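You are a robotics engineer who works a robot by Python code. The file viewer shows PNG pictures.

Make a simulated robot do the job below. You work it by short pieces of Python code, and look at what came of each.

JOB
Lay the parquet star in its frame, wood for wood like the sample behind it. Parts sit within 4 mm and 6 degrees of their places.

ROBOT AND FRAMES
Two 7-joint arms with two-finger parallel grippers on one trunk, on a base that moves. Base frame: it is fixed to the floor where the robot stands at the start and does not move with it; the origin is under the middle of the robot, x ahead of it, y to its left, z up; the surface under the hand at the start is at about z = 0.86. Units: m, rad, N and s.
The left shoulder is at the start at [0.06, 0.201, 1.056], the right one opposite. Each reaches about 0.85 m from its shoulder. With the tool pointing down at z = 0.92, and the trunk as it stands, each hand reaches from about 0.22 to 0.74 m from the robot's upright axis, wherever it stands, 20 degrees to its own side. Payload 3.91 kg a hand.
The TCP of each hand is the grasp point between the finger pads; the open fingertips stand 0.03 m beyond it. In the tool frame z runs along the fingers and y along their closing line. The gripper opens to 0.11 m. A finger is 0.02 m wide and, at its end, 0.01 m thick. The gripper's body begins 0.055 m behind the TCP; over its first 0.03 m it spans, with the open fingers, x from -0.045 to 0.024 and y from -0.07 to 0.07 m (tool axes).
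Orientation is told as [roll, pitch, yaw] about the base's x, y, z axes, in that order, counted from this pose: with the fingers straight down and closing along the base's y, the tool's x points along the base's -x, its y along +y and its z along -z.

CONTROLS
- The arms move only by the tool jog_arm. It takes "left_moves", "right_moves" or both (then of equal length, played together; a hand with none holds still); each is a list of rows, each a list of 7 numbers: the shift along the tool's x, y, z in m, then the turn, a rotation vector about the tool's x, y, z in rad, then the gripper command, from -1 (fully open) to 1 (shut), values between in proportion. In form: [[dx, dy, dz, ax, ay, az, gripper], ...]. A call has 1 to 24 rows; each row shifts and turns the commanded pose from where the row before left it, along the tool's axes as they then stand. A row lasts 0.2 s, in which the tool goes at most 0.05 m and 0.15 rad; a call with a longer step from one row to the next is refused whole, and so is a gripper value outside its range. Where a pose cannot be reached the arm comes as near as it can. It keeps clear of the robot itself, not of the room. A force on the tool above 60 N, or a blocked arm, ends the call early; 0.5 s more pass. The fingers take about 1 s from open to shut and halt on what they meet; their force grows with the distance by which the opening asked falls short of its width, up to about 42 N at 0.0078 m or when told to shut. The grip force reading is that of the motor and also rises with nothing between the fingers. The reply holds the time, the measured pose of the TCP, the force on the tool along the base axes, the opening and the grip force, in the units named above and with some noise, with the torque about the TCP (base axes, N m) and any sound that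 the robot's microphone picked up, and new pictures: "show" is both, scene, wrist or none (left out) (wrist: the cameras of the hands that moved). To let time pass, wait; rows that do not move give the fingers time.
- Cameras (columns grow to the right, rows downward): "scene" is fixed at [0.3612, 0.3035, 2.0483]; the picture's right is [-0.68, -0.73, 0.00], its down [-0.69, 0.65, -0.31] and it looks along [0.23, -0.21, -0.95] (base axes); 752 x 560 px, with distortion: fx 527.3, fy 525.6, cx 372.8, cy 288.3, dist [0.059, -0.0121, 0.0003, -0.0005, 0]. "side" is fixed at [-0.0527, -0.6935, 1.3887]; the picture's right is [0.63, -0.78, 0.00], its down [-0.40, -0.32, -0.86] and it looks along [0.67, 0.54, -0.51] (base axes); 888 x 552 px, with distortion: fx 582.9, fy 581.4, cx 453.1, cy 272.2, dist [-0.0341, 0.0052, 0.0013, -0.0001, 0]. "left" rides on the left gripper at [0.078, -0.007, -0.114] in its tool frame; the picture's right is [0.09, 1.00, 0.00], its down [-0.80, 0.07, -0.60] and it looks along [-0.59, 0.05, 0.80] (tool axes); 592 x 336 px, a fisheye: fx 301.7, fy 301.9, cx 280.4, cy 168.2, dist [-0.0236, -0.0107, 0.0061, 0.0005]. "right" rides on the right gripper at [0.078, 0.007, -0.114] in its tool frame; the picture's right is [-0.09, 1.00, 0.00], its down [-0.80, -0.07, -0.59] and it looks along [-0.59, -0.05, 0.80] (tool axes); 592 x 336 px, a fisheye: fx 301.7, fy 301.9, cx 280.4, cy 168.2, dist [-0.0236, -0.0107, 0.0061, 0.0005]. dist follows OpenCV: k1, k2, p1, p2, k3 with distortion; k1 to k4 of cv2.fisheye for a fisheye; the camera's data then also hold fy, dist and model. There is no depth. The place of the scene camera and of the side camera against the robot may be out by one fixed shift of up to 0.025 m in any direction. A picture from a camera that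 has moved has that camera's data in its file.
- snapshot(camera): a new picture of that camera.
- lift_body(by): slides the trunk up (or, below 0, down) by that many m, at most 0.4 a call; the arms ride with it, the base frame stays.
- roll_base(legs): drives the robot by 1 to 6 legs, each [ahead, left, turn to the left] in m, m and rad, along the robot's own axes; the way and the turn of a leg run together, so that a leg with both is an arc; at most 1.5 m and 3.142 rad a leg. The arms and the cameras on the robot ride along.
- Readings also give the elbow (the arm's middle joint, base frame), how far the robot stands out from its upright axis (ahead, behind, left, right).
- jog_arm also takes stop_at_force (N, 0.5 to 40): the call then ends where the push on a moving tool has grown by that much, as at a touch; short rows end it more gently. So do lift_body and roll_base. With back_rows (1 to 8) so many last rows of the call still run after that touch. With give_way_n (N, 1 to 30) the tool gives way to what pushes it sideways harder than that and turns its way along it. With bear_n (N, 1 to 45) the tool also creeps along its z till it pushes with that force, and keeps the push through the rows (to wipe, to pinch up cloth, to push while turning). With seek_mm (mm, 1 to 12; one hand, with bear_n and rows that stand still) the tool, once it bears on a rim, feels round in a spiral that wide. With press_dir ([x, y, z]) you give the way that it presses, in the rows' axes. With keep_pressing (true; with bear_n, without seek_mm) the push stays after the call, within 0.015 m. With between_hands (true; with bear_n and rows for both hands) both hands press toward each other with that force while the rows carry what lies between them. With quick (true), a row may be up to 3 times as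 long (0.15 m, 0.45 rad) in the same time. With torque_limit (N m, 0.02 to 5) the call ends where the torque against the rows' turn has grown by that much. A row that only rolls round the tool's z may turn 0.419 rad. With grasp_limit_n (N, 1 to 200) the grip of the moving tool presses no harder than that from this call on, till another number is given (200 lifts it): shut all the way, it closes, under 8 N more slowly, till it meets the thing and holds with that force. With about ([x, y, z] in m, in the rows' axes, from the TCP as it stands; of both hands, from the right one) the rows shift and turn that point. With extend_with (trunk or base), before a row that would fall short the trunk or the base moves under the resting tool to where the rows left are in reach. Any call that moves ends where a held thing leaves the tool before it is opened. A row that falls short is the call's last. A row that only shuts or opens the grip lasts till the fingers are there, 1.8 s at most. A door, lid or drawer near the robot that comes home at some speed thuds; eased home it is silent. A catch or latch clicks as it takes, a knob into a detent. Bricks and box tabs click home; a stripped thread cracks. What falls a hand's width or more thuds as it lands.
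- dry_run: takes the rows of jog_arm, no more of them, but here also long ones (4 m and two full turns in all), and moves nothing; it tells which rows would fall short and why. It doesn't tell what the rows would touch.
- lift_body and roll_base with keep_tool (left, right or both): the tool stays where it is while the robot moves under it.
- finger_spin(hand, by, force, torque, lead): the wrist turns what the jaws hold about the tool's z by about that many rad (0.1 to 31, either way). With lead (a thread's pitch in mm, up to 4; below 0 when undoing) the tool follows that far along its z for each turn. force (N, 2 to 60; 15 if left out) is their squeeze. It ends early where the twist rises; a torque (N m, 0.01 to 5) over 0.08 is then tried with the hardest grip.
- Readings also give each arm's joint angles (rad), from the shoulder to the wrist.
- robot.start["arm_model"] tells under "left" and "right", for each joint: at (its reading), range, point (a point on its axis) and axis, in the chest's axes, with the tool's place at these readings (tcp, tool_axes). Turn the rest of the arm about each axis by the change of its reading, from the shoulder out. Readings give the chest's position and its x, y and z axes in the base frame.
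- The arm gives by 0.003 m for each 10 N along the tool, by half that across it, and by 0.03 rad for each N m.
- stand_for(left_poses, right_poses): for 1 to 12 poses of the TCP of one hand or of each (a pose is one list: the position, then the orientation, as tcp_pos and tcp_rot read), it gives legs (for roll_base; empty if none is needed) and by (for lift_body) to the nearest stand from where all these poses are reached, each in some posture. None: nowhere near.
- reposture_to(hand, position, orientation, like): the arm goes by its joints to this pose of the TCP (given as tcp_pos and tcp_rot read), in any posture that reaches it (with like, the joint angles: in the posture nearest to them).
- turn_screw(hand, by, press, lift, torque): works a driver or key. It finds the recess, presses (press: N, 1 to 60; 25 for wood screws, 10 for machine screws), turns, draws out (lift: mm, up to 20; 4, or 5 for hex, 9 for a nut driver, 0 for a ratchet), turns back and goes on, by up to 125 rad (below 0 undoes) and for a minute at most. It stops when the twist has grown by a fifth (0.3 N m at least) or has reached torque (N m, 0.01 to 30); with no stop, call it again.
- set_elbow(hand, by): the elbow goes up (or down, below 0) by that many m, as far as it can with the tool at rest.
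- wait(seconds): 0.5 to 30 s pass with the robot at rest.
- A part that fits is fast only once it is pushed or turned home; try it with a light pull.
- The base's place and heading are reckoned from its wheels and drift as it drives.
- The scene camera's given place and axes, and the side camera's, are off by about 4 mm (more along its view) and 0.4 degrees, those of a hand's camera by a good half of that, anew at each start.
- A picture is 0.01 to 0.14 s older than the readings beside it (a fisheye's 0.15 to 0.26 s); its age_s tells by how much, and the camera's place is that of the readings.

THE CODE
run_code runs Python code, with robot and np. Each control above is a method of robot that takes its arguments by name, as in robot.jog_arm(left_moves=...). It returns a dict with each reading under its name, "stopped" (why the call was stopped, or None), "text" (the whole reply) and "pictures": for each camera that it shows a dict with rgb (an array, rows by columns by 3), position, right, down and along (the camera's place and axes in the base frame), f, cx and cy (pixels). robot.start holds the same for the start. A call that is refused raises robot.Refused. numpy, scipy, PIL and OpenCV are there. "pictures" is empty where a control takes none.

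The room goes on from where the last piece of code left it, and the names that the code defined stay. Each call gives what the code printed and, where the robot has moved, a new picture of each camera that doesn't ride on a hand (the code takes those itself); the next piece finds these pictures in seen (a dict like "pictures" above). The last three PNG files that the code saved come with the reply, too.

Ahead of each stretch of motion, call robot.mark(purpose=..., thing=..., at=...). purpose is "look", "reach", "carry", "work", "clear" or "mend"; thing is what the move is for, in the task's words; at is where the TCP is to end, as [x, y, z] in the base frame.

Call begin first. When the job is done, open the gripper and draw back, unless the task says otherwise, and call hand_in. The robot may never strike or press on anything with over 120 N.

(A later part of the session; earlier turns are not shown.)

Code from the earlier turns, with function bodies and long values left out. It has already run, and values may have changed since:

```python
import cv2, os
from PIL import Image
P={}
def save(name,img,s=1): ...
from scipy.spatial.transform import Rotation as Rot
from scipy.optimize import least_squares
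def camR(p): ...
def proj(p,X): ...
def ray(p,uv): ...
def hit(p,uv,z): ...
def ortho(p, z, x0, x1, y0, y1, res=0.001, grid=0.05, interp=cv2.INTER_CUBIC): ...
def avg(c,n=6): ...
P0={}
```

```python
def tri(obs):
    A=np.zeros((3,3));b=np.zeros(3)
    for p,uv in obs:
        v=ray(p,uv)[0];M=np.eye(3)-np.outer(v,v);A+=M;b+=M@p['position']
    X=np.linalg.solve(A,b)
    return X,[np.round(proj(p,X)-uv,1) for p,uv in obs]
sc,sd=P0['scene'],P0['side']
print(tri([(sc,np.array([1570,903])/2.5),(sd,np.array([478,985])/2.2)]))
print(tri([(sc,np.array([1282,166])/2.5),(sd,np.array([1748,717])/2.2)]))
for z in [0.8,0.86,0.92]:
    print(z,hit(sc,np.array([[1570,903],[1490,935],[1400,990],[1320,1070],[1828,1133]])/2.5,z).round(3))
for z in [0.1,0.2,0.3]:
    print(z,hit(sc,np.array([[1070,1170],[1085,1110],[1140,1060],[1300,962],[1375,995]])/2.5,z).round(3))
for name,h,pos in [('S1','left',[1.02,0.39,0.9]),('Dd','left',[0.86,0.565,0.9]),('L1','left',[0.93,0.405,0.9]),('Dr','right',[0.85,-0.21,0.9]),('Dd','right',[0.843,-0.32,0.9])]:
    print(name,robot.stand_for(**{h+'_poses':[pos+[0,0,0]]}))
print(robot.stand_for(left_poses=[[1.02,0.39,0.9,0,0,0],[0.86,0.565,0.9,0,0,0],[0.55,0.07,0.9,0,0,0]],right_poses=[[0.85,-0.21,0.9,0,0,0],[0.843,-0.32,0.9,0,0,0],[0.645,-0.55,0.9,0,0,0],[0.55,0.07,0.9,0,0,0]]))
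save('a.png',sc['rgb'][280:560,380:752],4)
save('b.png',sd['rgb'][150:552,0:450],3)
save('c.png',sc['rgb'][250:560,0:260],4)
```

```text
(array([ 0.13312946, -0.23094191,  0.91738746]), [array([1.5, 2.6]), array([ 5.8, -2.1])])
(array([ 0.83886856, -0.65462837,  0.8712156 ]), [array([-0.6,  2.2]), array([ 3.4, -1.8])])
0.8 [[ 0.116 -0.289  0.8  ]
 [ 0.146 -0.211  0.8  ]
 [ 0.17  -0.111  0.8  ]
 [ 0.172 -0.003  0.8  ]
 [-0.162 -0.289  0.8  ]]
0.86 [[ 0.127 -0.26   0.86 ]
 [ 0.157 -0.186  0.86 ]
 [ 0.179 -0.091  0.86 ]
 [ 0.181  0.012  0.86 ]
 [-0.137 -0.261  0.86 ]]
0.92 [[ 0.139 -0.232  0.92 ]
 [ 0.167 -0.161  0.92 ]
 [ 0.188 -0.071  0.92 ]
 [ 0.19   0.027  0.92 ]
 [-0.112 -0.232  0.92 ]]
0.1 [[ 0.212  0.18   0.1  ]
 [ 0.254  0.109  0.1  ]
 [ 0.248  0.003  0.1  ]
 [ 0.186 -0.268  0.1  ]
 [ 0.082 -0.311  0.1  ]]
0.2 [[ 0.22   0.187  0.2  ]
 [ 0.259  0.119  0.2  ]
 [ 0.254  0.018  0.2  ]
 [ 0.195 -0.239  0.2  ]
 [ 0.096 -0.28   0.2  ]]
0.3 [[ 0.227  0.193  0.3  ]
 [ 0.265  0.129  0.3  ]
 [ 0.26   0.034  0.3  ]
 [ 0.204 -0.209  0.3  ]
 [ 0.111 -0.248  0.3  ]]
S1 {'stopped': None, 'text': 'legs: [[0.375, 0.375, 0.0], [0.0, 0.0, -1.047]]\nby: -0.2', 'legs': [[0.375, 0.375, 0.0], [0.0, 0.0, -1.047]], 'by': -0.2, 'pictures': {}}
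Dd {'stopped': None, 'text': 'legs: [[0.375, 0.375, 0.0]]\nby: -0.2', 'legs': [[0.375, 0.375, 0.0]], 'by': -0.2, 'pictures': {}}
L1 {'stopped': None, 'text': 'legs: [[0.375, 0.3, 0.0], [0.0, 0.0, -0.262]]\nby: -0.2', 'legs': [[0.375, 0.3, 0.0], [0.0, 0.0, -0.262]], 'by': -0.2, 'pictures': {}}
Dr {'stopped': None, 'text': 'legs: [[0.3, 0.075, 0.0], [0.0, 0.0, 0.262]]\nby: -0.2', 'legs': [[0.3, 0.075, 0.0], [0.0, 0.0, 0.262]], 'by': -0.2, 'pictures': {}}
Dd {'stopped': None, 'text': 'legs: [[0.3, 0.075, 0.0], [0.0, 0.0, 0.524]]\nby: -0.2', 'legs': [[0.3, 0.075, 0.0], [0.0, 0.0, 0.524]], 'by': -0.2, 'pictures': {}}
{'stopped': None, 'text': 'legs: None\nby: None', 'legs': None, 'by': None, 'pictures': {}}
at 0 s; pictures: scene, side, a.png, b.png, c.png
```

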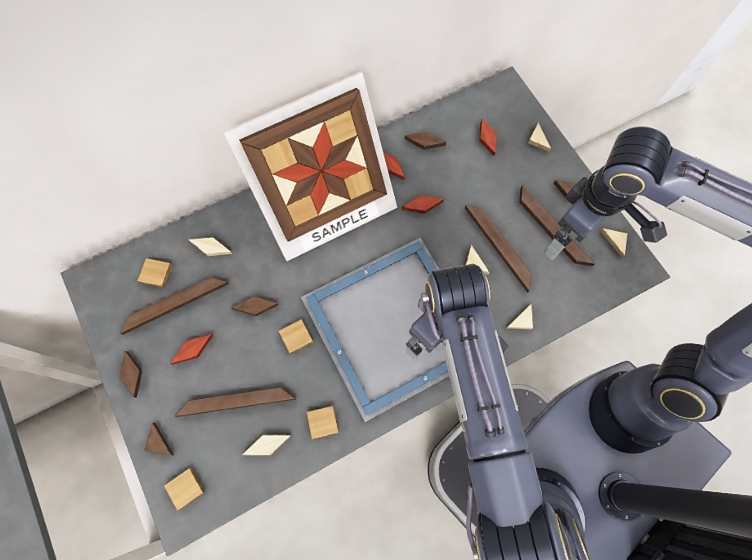

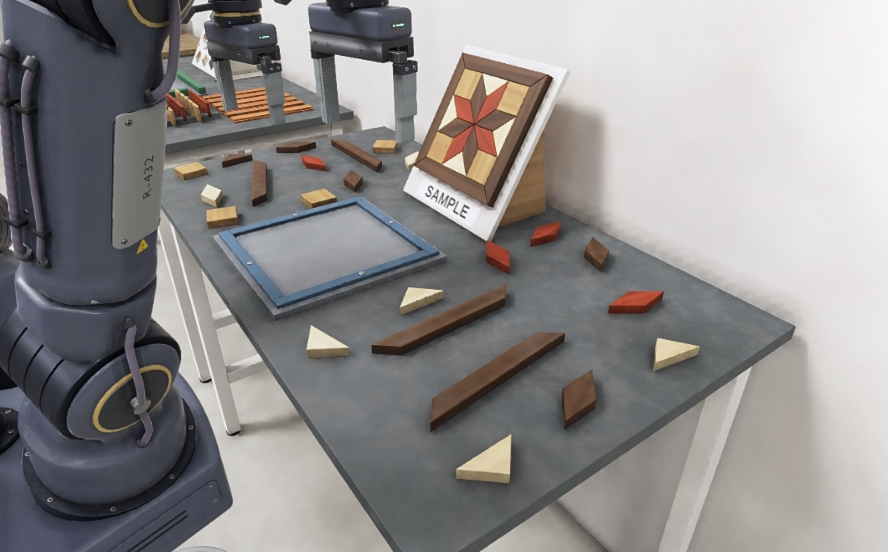

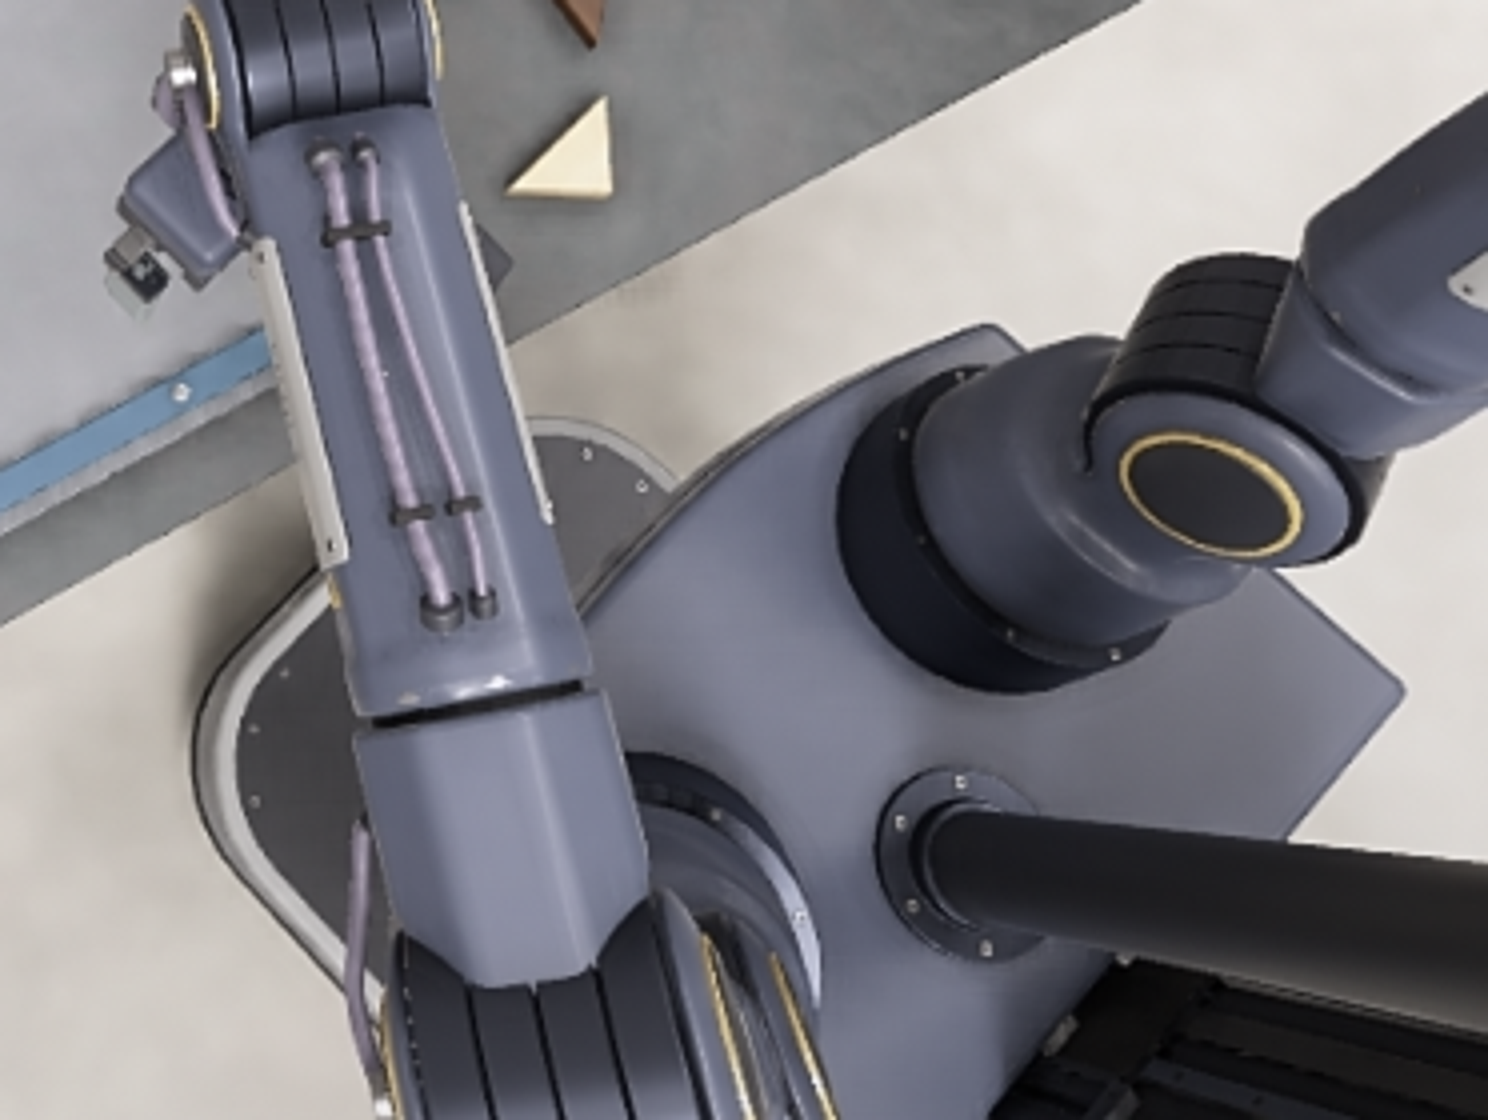

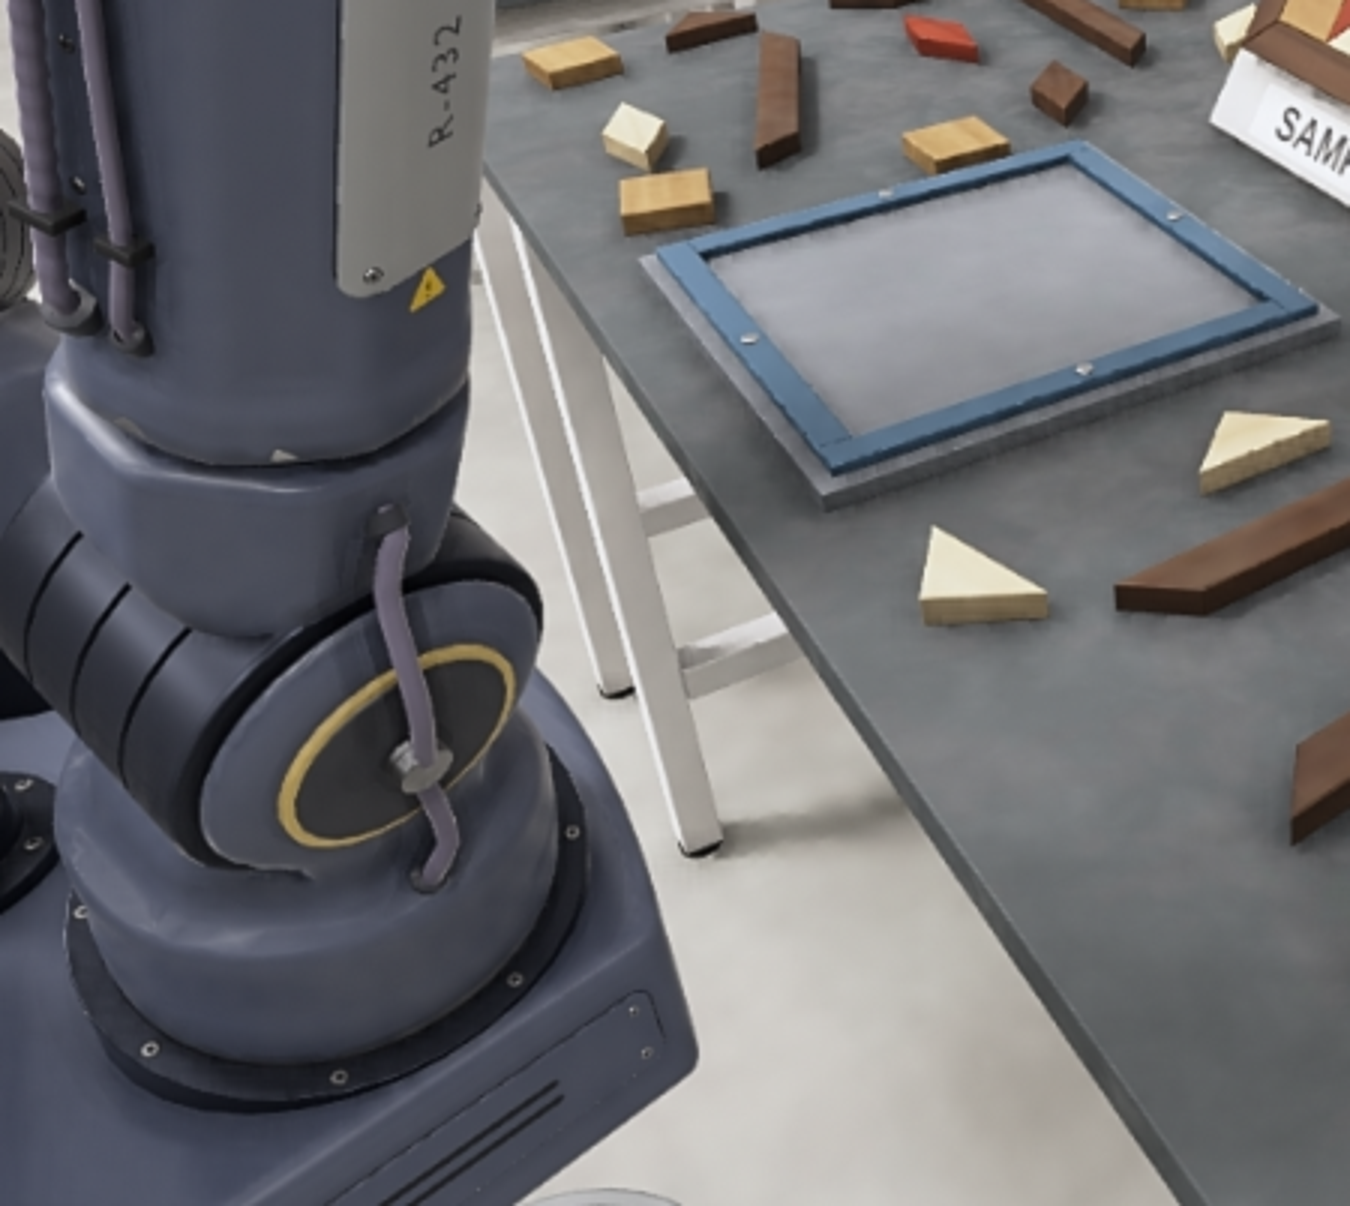

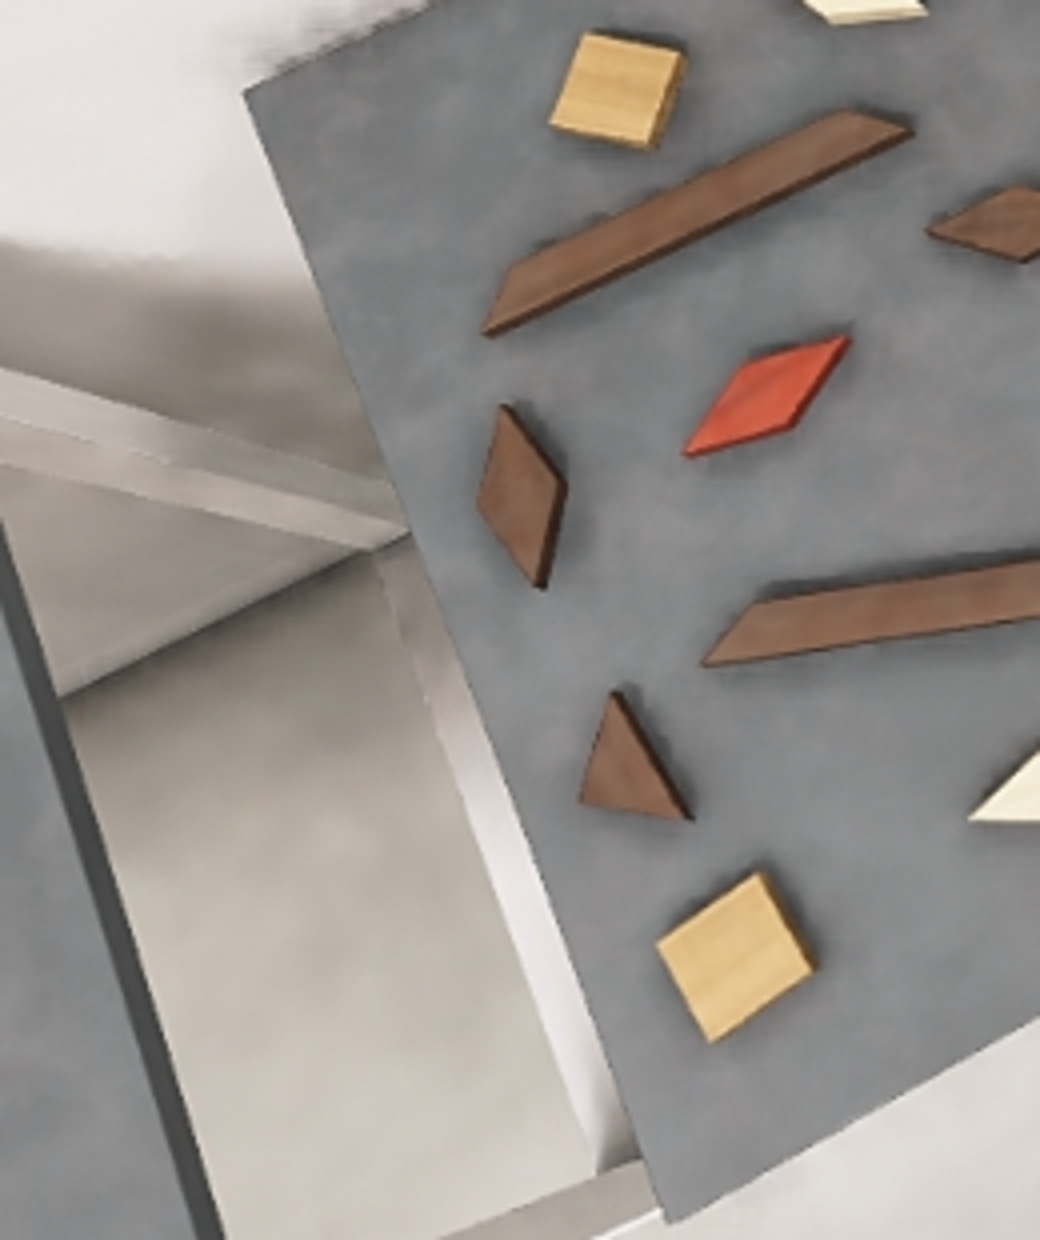

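```python
def corr(p,d):
    # d: shift(3) and turn(3) in the camera's own axes
    R=camR(p); U,S,Vt=np.linalg.svd(R); R=U@Vt
    q=dict(p); q['position']=p['position']+R.T@d[:3]
    R2=(R.T@Rot.from_rotvec(d[3:6]).as_matrix()).T
    q['right'],q['down'],q['along']=R2
    return q
S={'scene':2.5,'side':2.2,'left':2,'right':2}
pts={
'sfar':dict(scene=(914,680),side=(861,487),left=(486,351)),
'sleft':dict(scene=(849,880),side=(650,471),left=(714,268),right=(993,253)),
'snear':dict(scene=(1063,945),side=(549,578),left=(619,22),right=(948,77)),
'sright':dict(side=(795,600),left=(356,148),right=(758,182)),
'tapex':dict(side=(901,631),left=(264,166),right=(656,206)),
't2':dict(scene=(1181,613),side=(975,638),left=(211,204),right=(599,241)),
'st1':dict(scene=(1166,514),side=(1112,625),left=(171,283),right=(528,324)),
'st1b':dict(scene=(1325,726),side=(818,760),right=(561,42)),
't3':dict(scene=(1268,821),side=(684,715),right=(591,7)),
't4':dict(scene=(1508,571),side=(1124,956),right=(257,75)),
'red1':dict(scene=(1008,516),side=(1072,530),right=(654,402)),
'tabFR':dict(scene=(1282,166),side=(1748,717)),
'plNL':dict(scene=(914,1053),side=(470,518),left=(831,95),right=(1055,117)),
'plFR':dict(scene=(1052,595),side=(982,563),right=(683,328)),
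'plFL':dict(scene=(753,744),left=(648,407)),
'tabNL':dict(scene=(417,1388),left=(1118,270)),
'sq':dict(scene=(771,1026),side=(519,453),left=(884,234)),
'L1':dict(scene=(570,705),side=(839,357)),
'L2':dict(scene=(739,995),side=(554,437),left=(866,270)),
}
cams=['scene','side','left','right']
def px(c,uv): return (np.array(uv)+0.5)/S[c]-0.5
X0=np.array([tri([(P0[c],px(c,uv)) for c,uv in o.items()])[0] for o in pts.values()])
def res(x):
    D=x[:24].reshape(4,6);X=x[24:].reshape(-1,3);r=[]
    Q={c:corr(P0[c],D[i]) for i,c in enumerate(cams)}
    for k,o in enumerate(pts.values()):
        for c,uv in o.items(): r+=list((proj(Q[c],X[k])-px(c,uv))/0.7)
    for i in range(4):
        r+=list(D[i,:3]/(0.015 if i<2 else 0.002))+list(D[i,3:]/(0.005 if i<2 else 0.003))
    return np.array(r)
s=least_squares(res,np.r_[np.zeros(24),X0.ravel()],loss='soft_l1')
D=s.x[:24].reshape(4,6);X=s.x[24:].reshape(-1,3)
Q0={c:corr(P0[c],D[i]) for i,c in enumerate(cams)}
for i,c in enumerate(cams): print(c,(Q0[c]['position']-P0[c]['position']).round(4),D[i,3:].round(4))
for k,(n,o) in enumerate(pts.items()): print(n,X[k].round(4),[(c,tuple((proj(Q0[c],X[k])-px(c,uv)).round(1))) for c,uv in o.items()])
```

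```text
scene [-0.0016  0.0077 -0.0035] [-0.0073 -0.0013  0.0074]
side [ 0.0019 -0.0024 -0.0169] [-0.0007 -0.0031 -0.0036]
left [ 0.0021 -0.0004 -0.0013] [-0.0014  0.0002 -0.0048]
right [-0.0029  0.0004  0.0027] [ 0.0015 -0.0005  0.0015]
sfar [0.672  0.0443 0.8791] [('scene', (np.float64(0.2), np.float64(0.2))), ('side', (np.float64(0.3), np.float64(-0.1))), ('left', (np.float64(0.1), np.float64(-0.0)))]
sleft [0.5743 0.2162 0.88  ] [('scene', (np.float64(-0.0), np.float64(-0.2))), ('side', (np.float64(0.3), np.float64(-0.2))), ('left', (np.float64(0.3), np.float64(-0.2))), ('right', (np.float64(-0.1), np.float64(-0.1)))]
snear [0.4012 0.1193 0.8791] [('scene', (np.float64(0.2), np.float64(0.4))), ('side', (np.float64(0.1), np.float64(-0.2))), ('left', (np.float64(0.1), np.float64(0.1))), ('right', (np.float64(-0.4), np.float64(-0.0)))]
sright [ 0.4999 -0.054   0.8786] [('side', (np.float64(0.2), np.float64(-0.3))), ('left', (np.float64(0.2), np.float64(-0.2))), ('right', (np.float64(-0.1), np.float64(-0.0)))]
tapex [ 0.5218 -0.1372  0.8691] [('side', (np.float64(-2.0), np.float64(1.9))), ('left', (np.float64(-0.6), np.float64(2.2))), ('right', (np.float64(0.2), np.float64(0.1)))]
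t2 [ 0.5483 -0.1883  0.8741] [('scene', (np.float64(-0.1), np.float64(-0.2))), ('side', (np.float64(-0.8), np.float64(0.0))), ('left', (np.float64(0.3), np.float64(-0.1))), ('right', (np.float64(-1.1), np.float64(0.4)))]
st1 [ 0.6286 -0.2551  0.8724] [('scene', (np.float64(0.7), np.float64(0.2))), ('side', (np.float64(0.1), np.float64(0.2))), ('left', (np.float64(0.1), np.float64(-0.0))), ('right', (np.float64(0.4), np.float64(0.6)))]
st1b [ 0.3794 -0.2025  0.8715] [('scene', (np.float64(-0.2), np.float64(-0.1))), ('side', (np.float64(0.3), np.float64(-0.1))), ('right', (np.float64(0.1), np.float64(-0.6)))]
t3 [ 0.3563 -0.0999  0.872 ] [('scene', (np.float64(0.1), np.float64(-1.6))), ('side', (np.float64(0.6), np.float64(0.2))), ('right', (np.float64(54.0), np.float64(-1.1)))]
t4 [ 0.3634 -0.4459  0.8713] [('scene', (np.float64(0.1), np.float64(-0.1))), ('side', (np.float64(-0.0), np.float64(0.0))), ('right', (np.float64(0.1), np.float64(0.1)))]
red1 [ 0.7352 -0.1407  0.8717] [('scene', (np.float64(-0.1), np.float64(0.3))), ('side', (np.float64(0.2), np.float64(-0.2))), ('right', (np.float64(-0.1), np.float64(-0.1)))]
tabFR [ 0.8336 -0.6505  0.8544] [('scene', (np.float64(-0.1), np.float64(0.4))), ('side', (np.float64(0.2), np.float64(-0.1)))]
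plNL [0.4262 0.2771 0.8706] [('scene', (np.float64(-0.4), np.float64(-0.0))), ('side', (np.float64(-0.2), np.float64(0.1))), ('left', (np.float64(-0.5), np.float64(-0.2))), ('right', (np.float64(0.5), np.float64(0.2)))]
plFR [ 0.6477 -0.1138  0.8679] [('scene', (np.float64(-0.3), np.float64(0.1))), ('side', (np.float64(-0.2), np.float64(-0.2))), ('right', (np.float64(-0.6), np.float64(-0.1)))]
plFL [0.7329 0.1935 0.8677] [('scene', (np.float64(0.0), np.float64(-0.1))), ('left', (np.float64(0.1), np.float64(-0.1)))]
tabNL [0.5133 0.7407 0.8551] [('scene', (np.float64(-0.1), np.float64(-0.1))), ('left', (np.float64(0.1), np.float64(-0.1)))]
sq [0.5256 0.3522 0.8781] [('scene', (np.float64(-0.3), np.float64(0.9))), ('side', (np.float64(0.1), np.float64(-0.9))), ('left', (np.float64(-1.4), np.float64(-0.3)))]
L1 [0.8793 0.2868 0.8854] [('scene', (np.float64(-0.1), np.float64(-4.0))), ('side', (np.float64(-1.8), np.float64(0.3)))]
L2 [0.5642 0.3525 0.8777] [('scene', (np.float64(0.7), np.float64(0.2))), ('side', (np.float64(0.0), np.float64(0.8))), ('left', (np.float64(0.3), np.float64(1.9)))]
at 0 s; pictures: none, as the robot has not moved
```

```python
from scipy.ndimage import map_coordinates, gaussian_filter
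DIM=dict(aD=0.0575,aS=0.0575,aT=0.0575,L=0.254,w=0.028,t=0.015,zt=0.857,Fi=0.257,Fo=0.297,Fp=0.315,zp=0.869,zr=0.877)
def poly(kind,dim=None):
    d=dim or DIM
    if kind=='D': a=d['aD'];c,s=a*np.cos(np.pi/8),a*np.sin(np.pi/8);return np.array([[c,0],[0,s],[-c,0],[0,-s]])
    if kind=='S': h=d['aS']/2;return np.array([[h,h],[-h,h],[-h,-h],[h,-h]])
    if kind=='T': h=d['aT']/np.sqrt(2);return np.array([[h,-h/2],[0,h/2],[-h,-h/2]])   # origin midway between hypotenuse and apex (+y)
    if kind=='B': L=d['L']/2;w=d['w'];return np.array([[L,-w/2],[L-w,w/2],[-L+w,w/2],[-L,-w/2]])  # short side at +y
def R2(a): return np.array([[np.cos(a),-np.sin(a)],[np.sin(a),np.cos(a)]])
def place(pl,pose): return pl@R2(pose[2]).T+np.array(pose[:2])
def at_z(xy,z): return np.c_[xy,np.full(len(xy),z)]
def prism_edges(xy,z0,z1,cpos,bottom=True):
    E=[];n=len(xy)
    for i in range(n):
        a,b=xy[i],xy[(i+1)%n];nrm=np.array([b[1]-a[1],a[0]-b[0]]);nrm/=np.linalg.norm(nrm)
        face=(cpos[:2]-a)@nrm
        E.append((np.r_[a,z1],np.r_[b,z1],'tf' if face>0 else 'ts',face))
        if bottom: E.append((np.r_[a,z0],np.r_[b,z0],'b' if face>0 else 'x',face))
    return E
def measure(img,p,A,B,rng=3.0,step=2.0,margin=2.5,sig=None):
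    # points along the edge A-B: parameter s, picture normal, found point, strength
    ab=proj(p,np.array([A,B]));Lp=np.linalg.norm(ab[1]-ab[0])
    if Lp<2*margin+2: return None
    n=max(2,int((Lp-2*margin)/step));s=np.linspace(margin/Lp,1-margin/Lp,n)
    X=A+(B-A)*s[:,None];uv=proj(p,X);t=proj(p,X+(B-A)*1e-3)-uv;t/=np.linalg.norm(t,axis=1)[:,None];nr=np.c_[t[:,1],-t[:,0]]
    o=np.arange(-rng-1,rng+1.01,0.25)
    prof=0
    for k in (-1,0,1):
        G=uv[:,None]+nr[:,None]*o[None,:,None]+t[:,None]*k*0.8
        prof=prof+np.stack([map_coordinates(img[...,c],[G[...,1],G[...,0]],order=3,prefilter=False,mode='nearest') for c in range(3)],-1)/3
    g=np.linalg.norm(prof[:,4:]-prof[:,:-4],axis=-1);oo=o[2:-2]
    w=np.exp(-0.5*(oo/(sig or rng*0.8))**2)
    pk=np.zeros_like(g,bool);pk[:,1:-1]=(g[:,1:-1]>=g[:,2:])&(g[:,1:-1]>g[:,:-2])
    k=np.argmax(np.where(pk,g*w,0),1);ok=pk[np.arange(n),k];k=np.clip(k,1,len(oo)-2);i=np.arange(n)
    den=g[i,k-1]-2*g[i,k]+g[i,k+1];off=oo[k]+0.25*0.5*(g[i,k-1]-g[i,k+1])/np.where(np.abs(den)<1e-9,-1,den)
    H,W=img.shape[:2];ok&=(uv[:,0]>3)&(uv[:,0]<W-4)&(uv[:,1]>3)&(uv[:,1]<H-4)
    return dict(s=s,n=nr,uv=uv+nr*off[:,None],g=g[i,k],ok=ok,X=X,off=off)
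def draw(p,edges,s=2,crop=None,pts=None,col=(0,255,0)):
    im=cv2.resize(p['rgb'],None,fx=s,fy=s,interpolation=cv2.INTER_CUBIC)
    for e in edges:
        if len(e)>2 and e[2]=='x': continue
        X=e[0]+(e[1]-e[0])*np.linspace(0,1,12)[:,None];uv=(proj(p,X)+0.5)*s-0.5
        if np.abs(uv).max()>1e4: continue
        cv2.polylines(im,[(uv*16).astype(np.int32)],False,col,1,cv2.LINE_AA,4)
    if pts is not None:
        for q in pts: cv2.circle(im,tuple((((q+0.5)*s-0.5)*16).astype(int).tolist()),16,(255,0,255),-1,cv2.LINE_AA,4)
    if crop: im=im[int(crop[2]*s):int(crop[3]*s),int(crop[0]*s):int(crop[1]*s)]
    return im
# first guesses from corner points in the scene picture (2.5x) or side picture (2.2x)
def guess(kind,c,uvs,idx):
    X=hit(Q0[c],np.array([px(c,u) for u in uvs]),0.872)[:,:2];m=poly(kind)[idx]
    d=X[1]-X[0];e=m[1]-m[0];a=np.arctan2(d[1],d[0])-np.arctan2(e[1],e[0])
    return np.r_[X.mean(0)-R2(a)@m.mean(0),(a+np.pi)%(2*np.pi)-np.pi]
parts={}
def add(n,kind,c,uvs,idx): parts[n]=dict(kind=kind,pose=guess(kind,c,uvs,idx))
add('S1','S','scene',[(366,644),(408,712)],[0,2]);add('S2','S','scene',[(753,798),(727,882)],[0,2])
add('S3','S','scene',[(472,1170),(445,1275)],[0,2]);add('S4','S','scene',[(831,1014),(778,1098)],[0,2])
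add('K1','D','scene',[(316,878),(337,991)],[0,2]);add('K2','D','scene',[(580,768),(694,758)],[0,2])
add('K3','D','scene',[(1014,340),(1114,354)],[0,2]);add('K4','D','side',[(1301,815),(1242,915)],[0,2])
add('R1','D','scene',[(428,908),(530,834)],[0,2]);add('R2','D','scene',[(1007,516),(1110,496)],[0,2])
add('R3','D','side',[(1168,523),(1235,487)],[0,2]);add('R4','D','scene',[(1205,298),(1237,381)],[0,2])
add('T1','T','side',[(975,638),(879,674)],[0,2]);add('T2','T','side',[(684,715),(767,765)],[0,2])
add('T3','T','side',[(1124,956),(1003,1032)],[0,2]);add('T4','T','scene',[(1347,307),(1378,373)],[0,2])
add('B1','B','scene',[(570,704),(302,831)],[0,3]);add('B2','B','scene',[(739,995),(440,1040)],[0,3])
add('B3','B','scene',[(1166,514),(1325,723)],[0,3]);add('B4','B','scene',[(1306,464),(1485,660)],[0,3])
add('X1','D','scene',[(473,599),(580,629)],[0,2]);add('X2','D','scene',[(606,1136),(725,1087)],[0,2]);add('X3','T','scene',[(384,1056),(432,1135)],[0,2])
def alledges(p): 
    E=[]
    for n,q in parts.items(): E+=prism_edges(place(poly(q['kind']),q['pose']),DIM['zt'],DIM['zt']+DIM['t'],p['position'])
    return E
save('a.png',draw(Q0['scene'],alledges(Q0['scene']),2.5))
save('b.png',draw(Q0['side'],alledges(Q0['side']),2.2))
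```

```text
at 0 s; pictures: a.png, b.png
```

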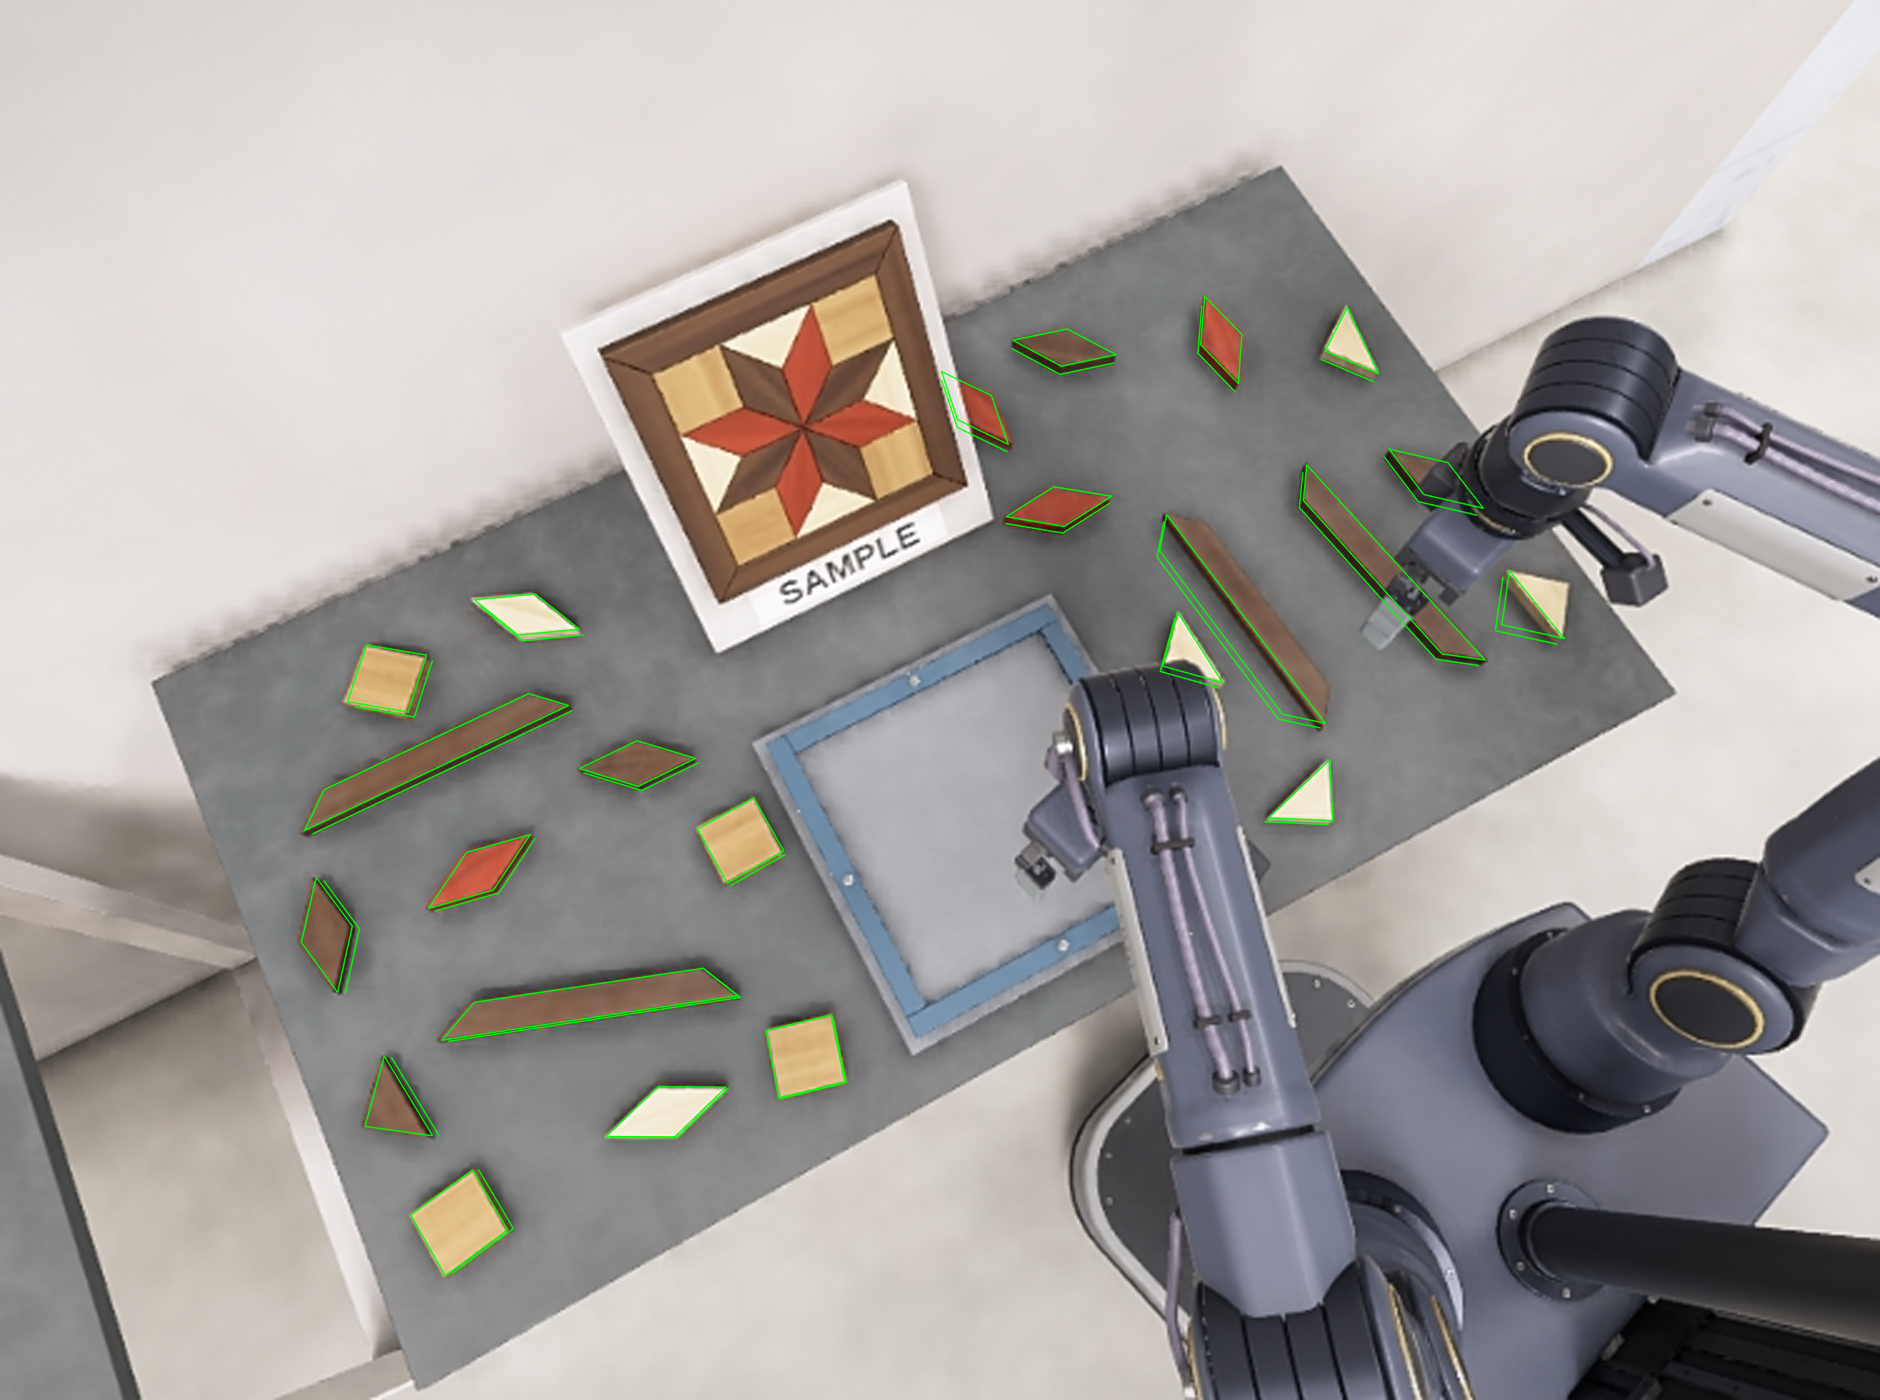

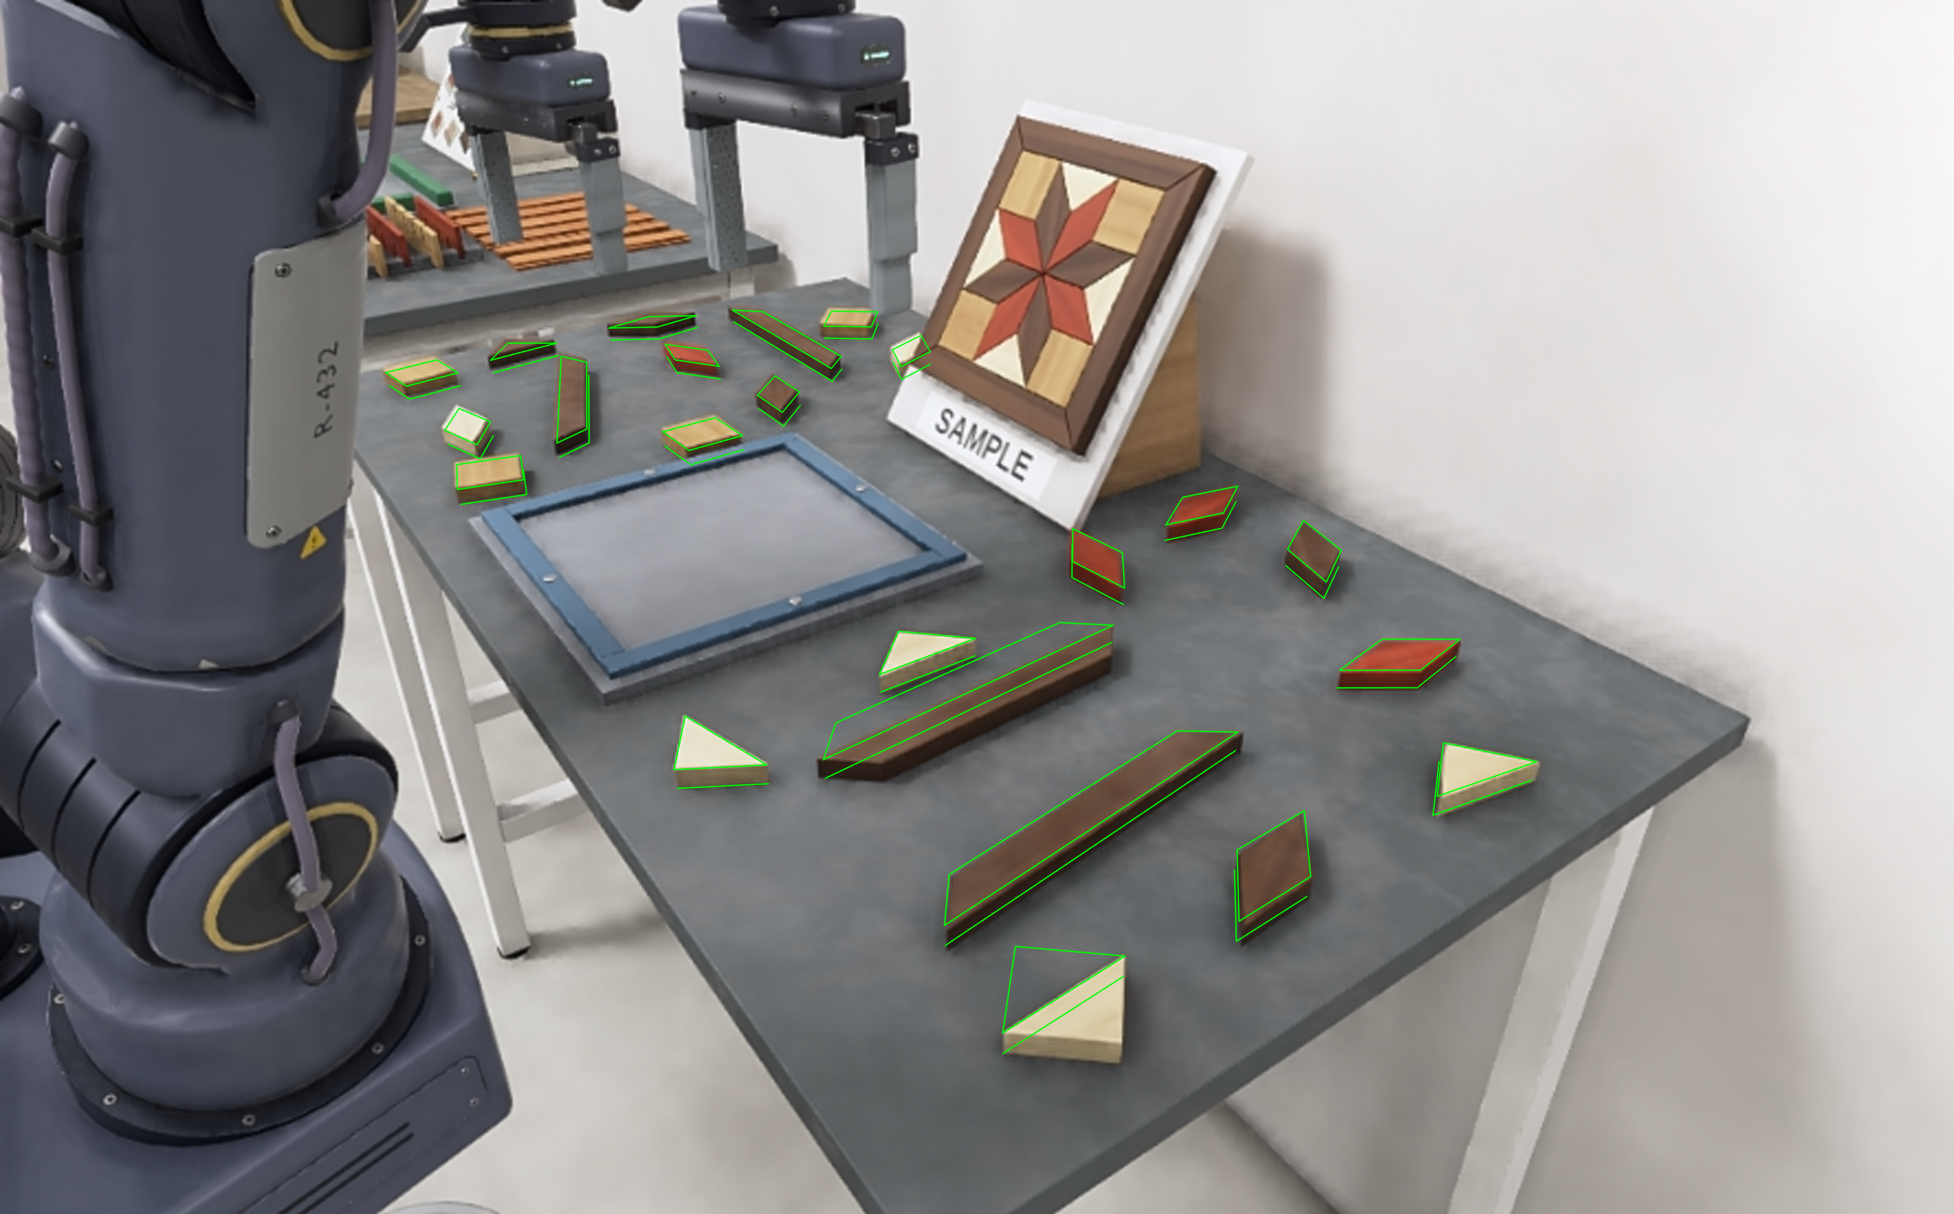

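```python
add('B3','B','scene',[(1166,514),(1325,723)],[3,0]);add('T3','T','side',[(1124,956),(1003,1032)],[2,0])
FR=np.array([0.537,0.0815,np.radians(-15.5)])
def sq(h): return np.array([[h,h],[-h,h],[-h,-h],[h,-h]])/2
def frame_edges(fr,d,cpos):
    E=[]
    for e in prism_edges(place(sq(d['Fo']),fr),d['zp'],d['zr'],cpos): E.append(e)
    for e in prism_edges(place(sq(d['Fi'])[::-1],fr),d['zp'],d['zr'],cpos): E.append(e)
    for e in prism_edges(place(sq(d['Fp']),fr),d['zt'],d['zp'],cpos): E.append(e)
    return E
def polymask(shape,polys,s):
    m=np.ones(shape[:2],np.uint8)
    for q in polys: cv2.fillPoly(m,[(np.array(q)/s).astype(np.int32)],0)
    return m
M0={'scene':polymask(sc['rgb'].shape,[[(1060,690),(1100,655),(1200,650),(1235,690),(1330,1200),(1150,1200),(1100,900),(1000,890),(1010,800)],[(1350,635),(1400,540),(1410,480),(1450,435),(1600,300),(1880,400),(1880,640),(1600,610),(1545,545),(1470,610),(1385,660)],[(900,170),(1000,525),(715,660),(550,330)]],2.5),
'side':polymask(sd['rgb'].shape,[[(1025,95),(1255,150),(1075,532),(880,420),(905,360)],[(640,455),(790,425),(800,440),(660,470)]][:1],2.2),
'left':polymask(P0['left']['rgb'].shape,[[(320,195),(365,195),(365,280),(310,392),(805,420),(745,300),(770,232),(810,238),(965,430),(1184,300),(1184,672),(0,672),(0,400),(190,355),(255,250)]],2),
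'right':polymask(P0['right']['rgb'].shape,[[(330,240),(365,240),(382,300),(325,425),(805,390),(750,280),(755,205),(790,210),(860,265),(925,375),(1035,290),(1050,245),(1184,240),(1184,672),(0,672),(180,420),(265,310)]],2)}
def prep(p,s=0.6): return cv2.GaussianBlur(p['rgb'].astype(np.float32),(0,0),s)
names=list(parts);dk=list(DIM)
def unpack(x):
    D=x[:24].reshape(4,6);d=dict(zip(dk,x[24:24+len(dk)]));k=24+len(dk);fr=x[k:k+3];ps=x[k+3:].reshape(-1,3);return D,d,fr,ps
def model(x,c):
    D,d,fr,ps=unpack(x);p=corr(P0[c],D[cams.index(c)]);E=frame_edges(fr,d,p['position'])
    for n,po in zip(names,ps): E+=prism_edges(place(poly(parts[n]['kind'],d),po),d['zt'],d['zt']+d['t'],p['position'])
    return p,E
x=np.r_[D.ravel(),[DIM[k] for k in dk],FR,np.array([parts[n]['pose'] for n in names]).ravel()]
IM={c:prep(P0[c],0.5) for c in cams}
def sidepx(p,e,h):
    m=(e[0]+e[1])/2;a=proj(p,np.array([m,m+(e[1]-e[0])*0.01,m+[0,0,h]]));t=a[1]-a[0];t/=np.linalg.norm(t);v=a[2]-a[0];return abs(v[0]*t[1]-v[1]*t[0])
for it,rng in enumerate([3,2.5,2,1.5,1.5]):
    obs={}
    for c in cams:
        p,E=model(x,c);L=[]
        for i,e in enumerate(E):
            if e[2]=='x': continue
            if e[2] in('tf','b') and sidepx(p,e,0.015 if i>=24 else 0.008)<3.0: continue
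            cc=camR(p)@((e[0]+e[1])/2-p['position'])
            if cc[2]<0.05: continue
            m=measure(IM[c],p,e[0],e[1],rng=rng,step=3)
            if m is None: continue
            u=np.clip(m['uv'].round().astype(int),0,np.array(M0[c].shape[::-1])-1);ok=m['ok']&(M0[c][u[:,1],u[:,0]]>0)&(m['g']>6)
            for j in np.where(ok)[0]: L.append((i,m['s'][j],*m['uv'][j],*m['n'][j]))
        obs[c]=np.array(L)
    def res(x):
        r=[]
        for c in cams:
            p,E=model(x,c);A=np.array([e[0] for e in E]);B=np.array([e[1] for e in E]);o=obs[c];i=o[:,0].astype(int)
            r.append(((proj(p,A[i]+(B[i]-A[i])*o[:,1:2])-o[:,2:4])*o[:,4:6]).sum(1)/0.4)
        D=x[:24].reshape(4,6)
        for i in range(4): r+=[D[i,:3]/(0.015 if i<2 else 0.002)*3,D[i,3:]/(0.005 if i<2 else 0.003)*3]
        return np.concatenate(r)
    s=least_squares(res,x,loss='soft_l1',x_scale=0.001,max_nfev=8);x=s.x
    print(it,[len(obs[c]) for c in cams],np.median(np.abs(s.fun))*0.4)
D,d,fr,ps=unpack(x)
print({k:round(v,4) for k,v in d.items()});print(fr,np.degrees(fr[2]));print(D.round(4))
for n,po in zip(names,ps): print(n,po[:2].round(4),np.degrees(po[2]).round(1))
for c,f in zip(['scene','left','right'],'abc'):
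    p,E=model(x,c);save(f+'.png',draw(p,E,2.5))
```

```text
0 [621, 1412, 779, 562] 0.2824705066868841
1 [626, 1424, 770, 561] 0.20497224758500346
2 [620, 1420, 762, 563] 0.20124183427553521
3 [619, 1410, 764, 558] 0.19020845289744487
4 [616, 1409, 765, 559] 0.1871839047029632
{'aD': np.float64(0.0573), 'aS': np.float64(0.0578), 'aT': np.float64(0.0573), 'L': np.float64(0.2578), 'w': np.float64(0.029), 't': np.float64(0.0163), 'zt': np.float64(0.8616), 'Fi': np.float64(0.2604), 'Fo': np.float64(0.2998), 'Fp': np.float64(0.3196), 'zp': np.float64(0.8742), 'zr': np.float64(0.8818)}
[ 0.53534758  0.0812254  -0.2693781 ] -15.43422833069605
[[-0.01    0.0128  0.001  -0.0029  0.004   0.0074]
 [-0.0018  0.006   0.0064 -0.0051  0.0005 -0.0061]
 [-0.0002  0.0008  0.0009 -0.0037  0.0006 -0.0077]
 [-0.0001 -0.0006 -0.0051 -0.0006  0.0014  0.0008]]
S1 [1.0106 0.3998] -55.5
S2 [0.6697 0.2626] -104.9
S3 [0.5843 0.6365] -98.1
S4 [0.4868 0.3443] -120.1
K1 [0.8549 0.5788] -25.5
K2 [0.7883 0.2841] 51.7
K3 [ 0.8299 -0.3147] 35.9
K4 [ 0.4733 -0.472 ] 10.7
R1 [0.8071 0.4486] 83.9
R2 [ 0.7065 -0.1824] 57.6
R3 [ 0.8413 -0.2019] 177.9
R4 [ 0.7256 -0.437 ] -28.3
T1 [ 0.5159 -0.1575] -14.7
T2 [ 0.334 -0.139] 89.7
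T3 [ 0.32   -0.4548] 167.6
T4 [ 0.6381 -0.5211] -25.5
B1 [0.9226 0.4142] -105.3
B2 [0.6502 0.4504] -125.6
B3 [ 0.5015 -0.2411] 168.1
B4 [ 0.4472 -0.3625] -7.7
X1 [0.9756 0.2656] 29.9
X2 [0.5338 0.4612] 67.4
X3 [0.6981 0.6303] -7.8
at 0 s; pictures: a.png, b.png, c.png
```

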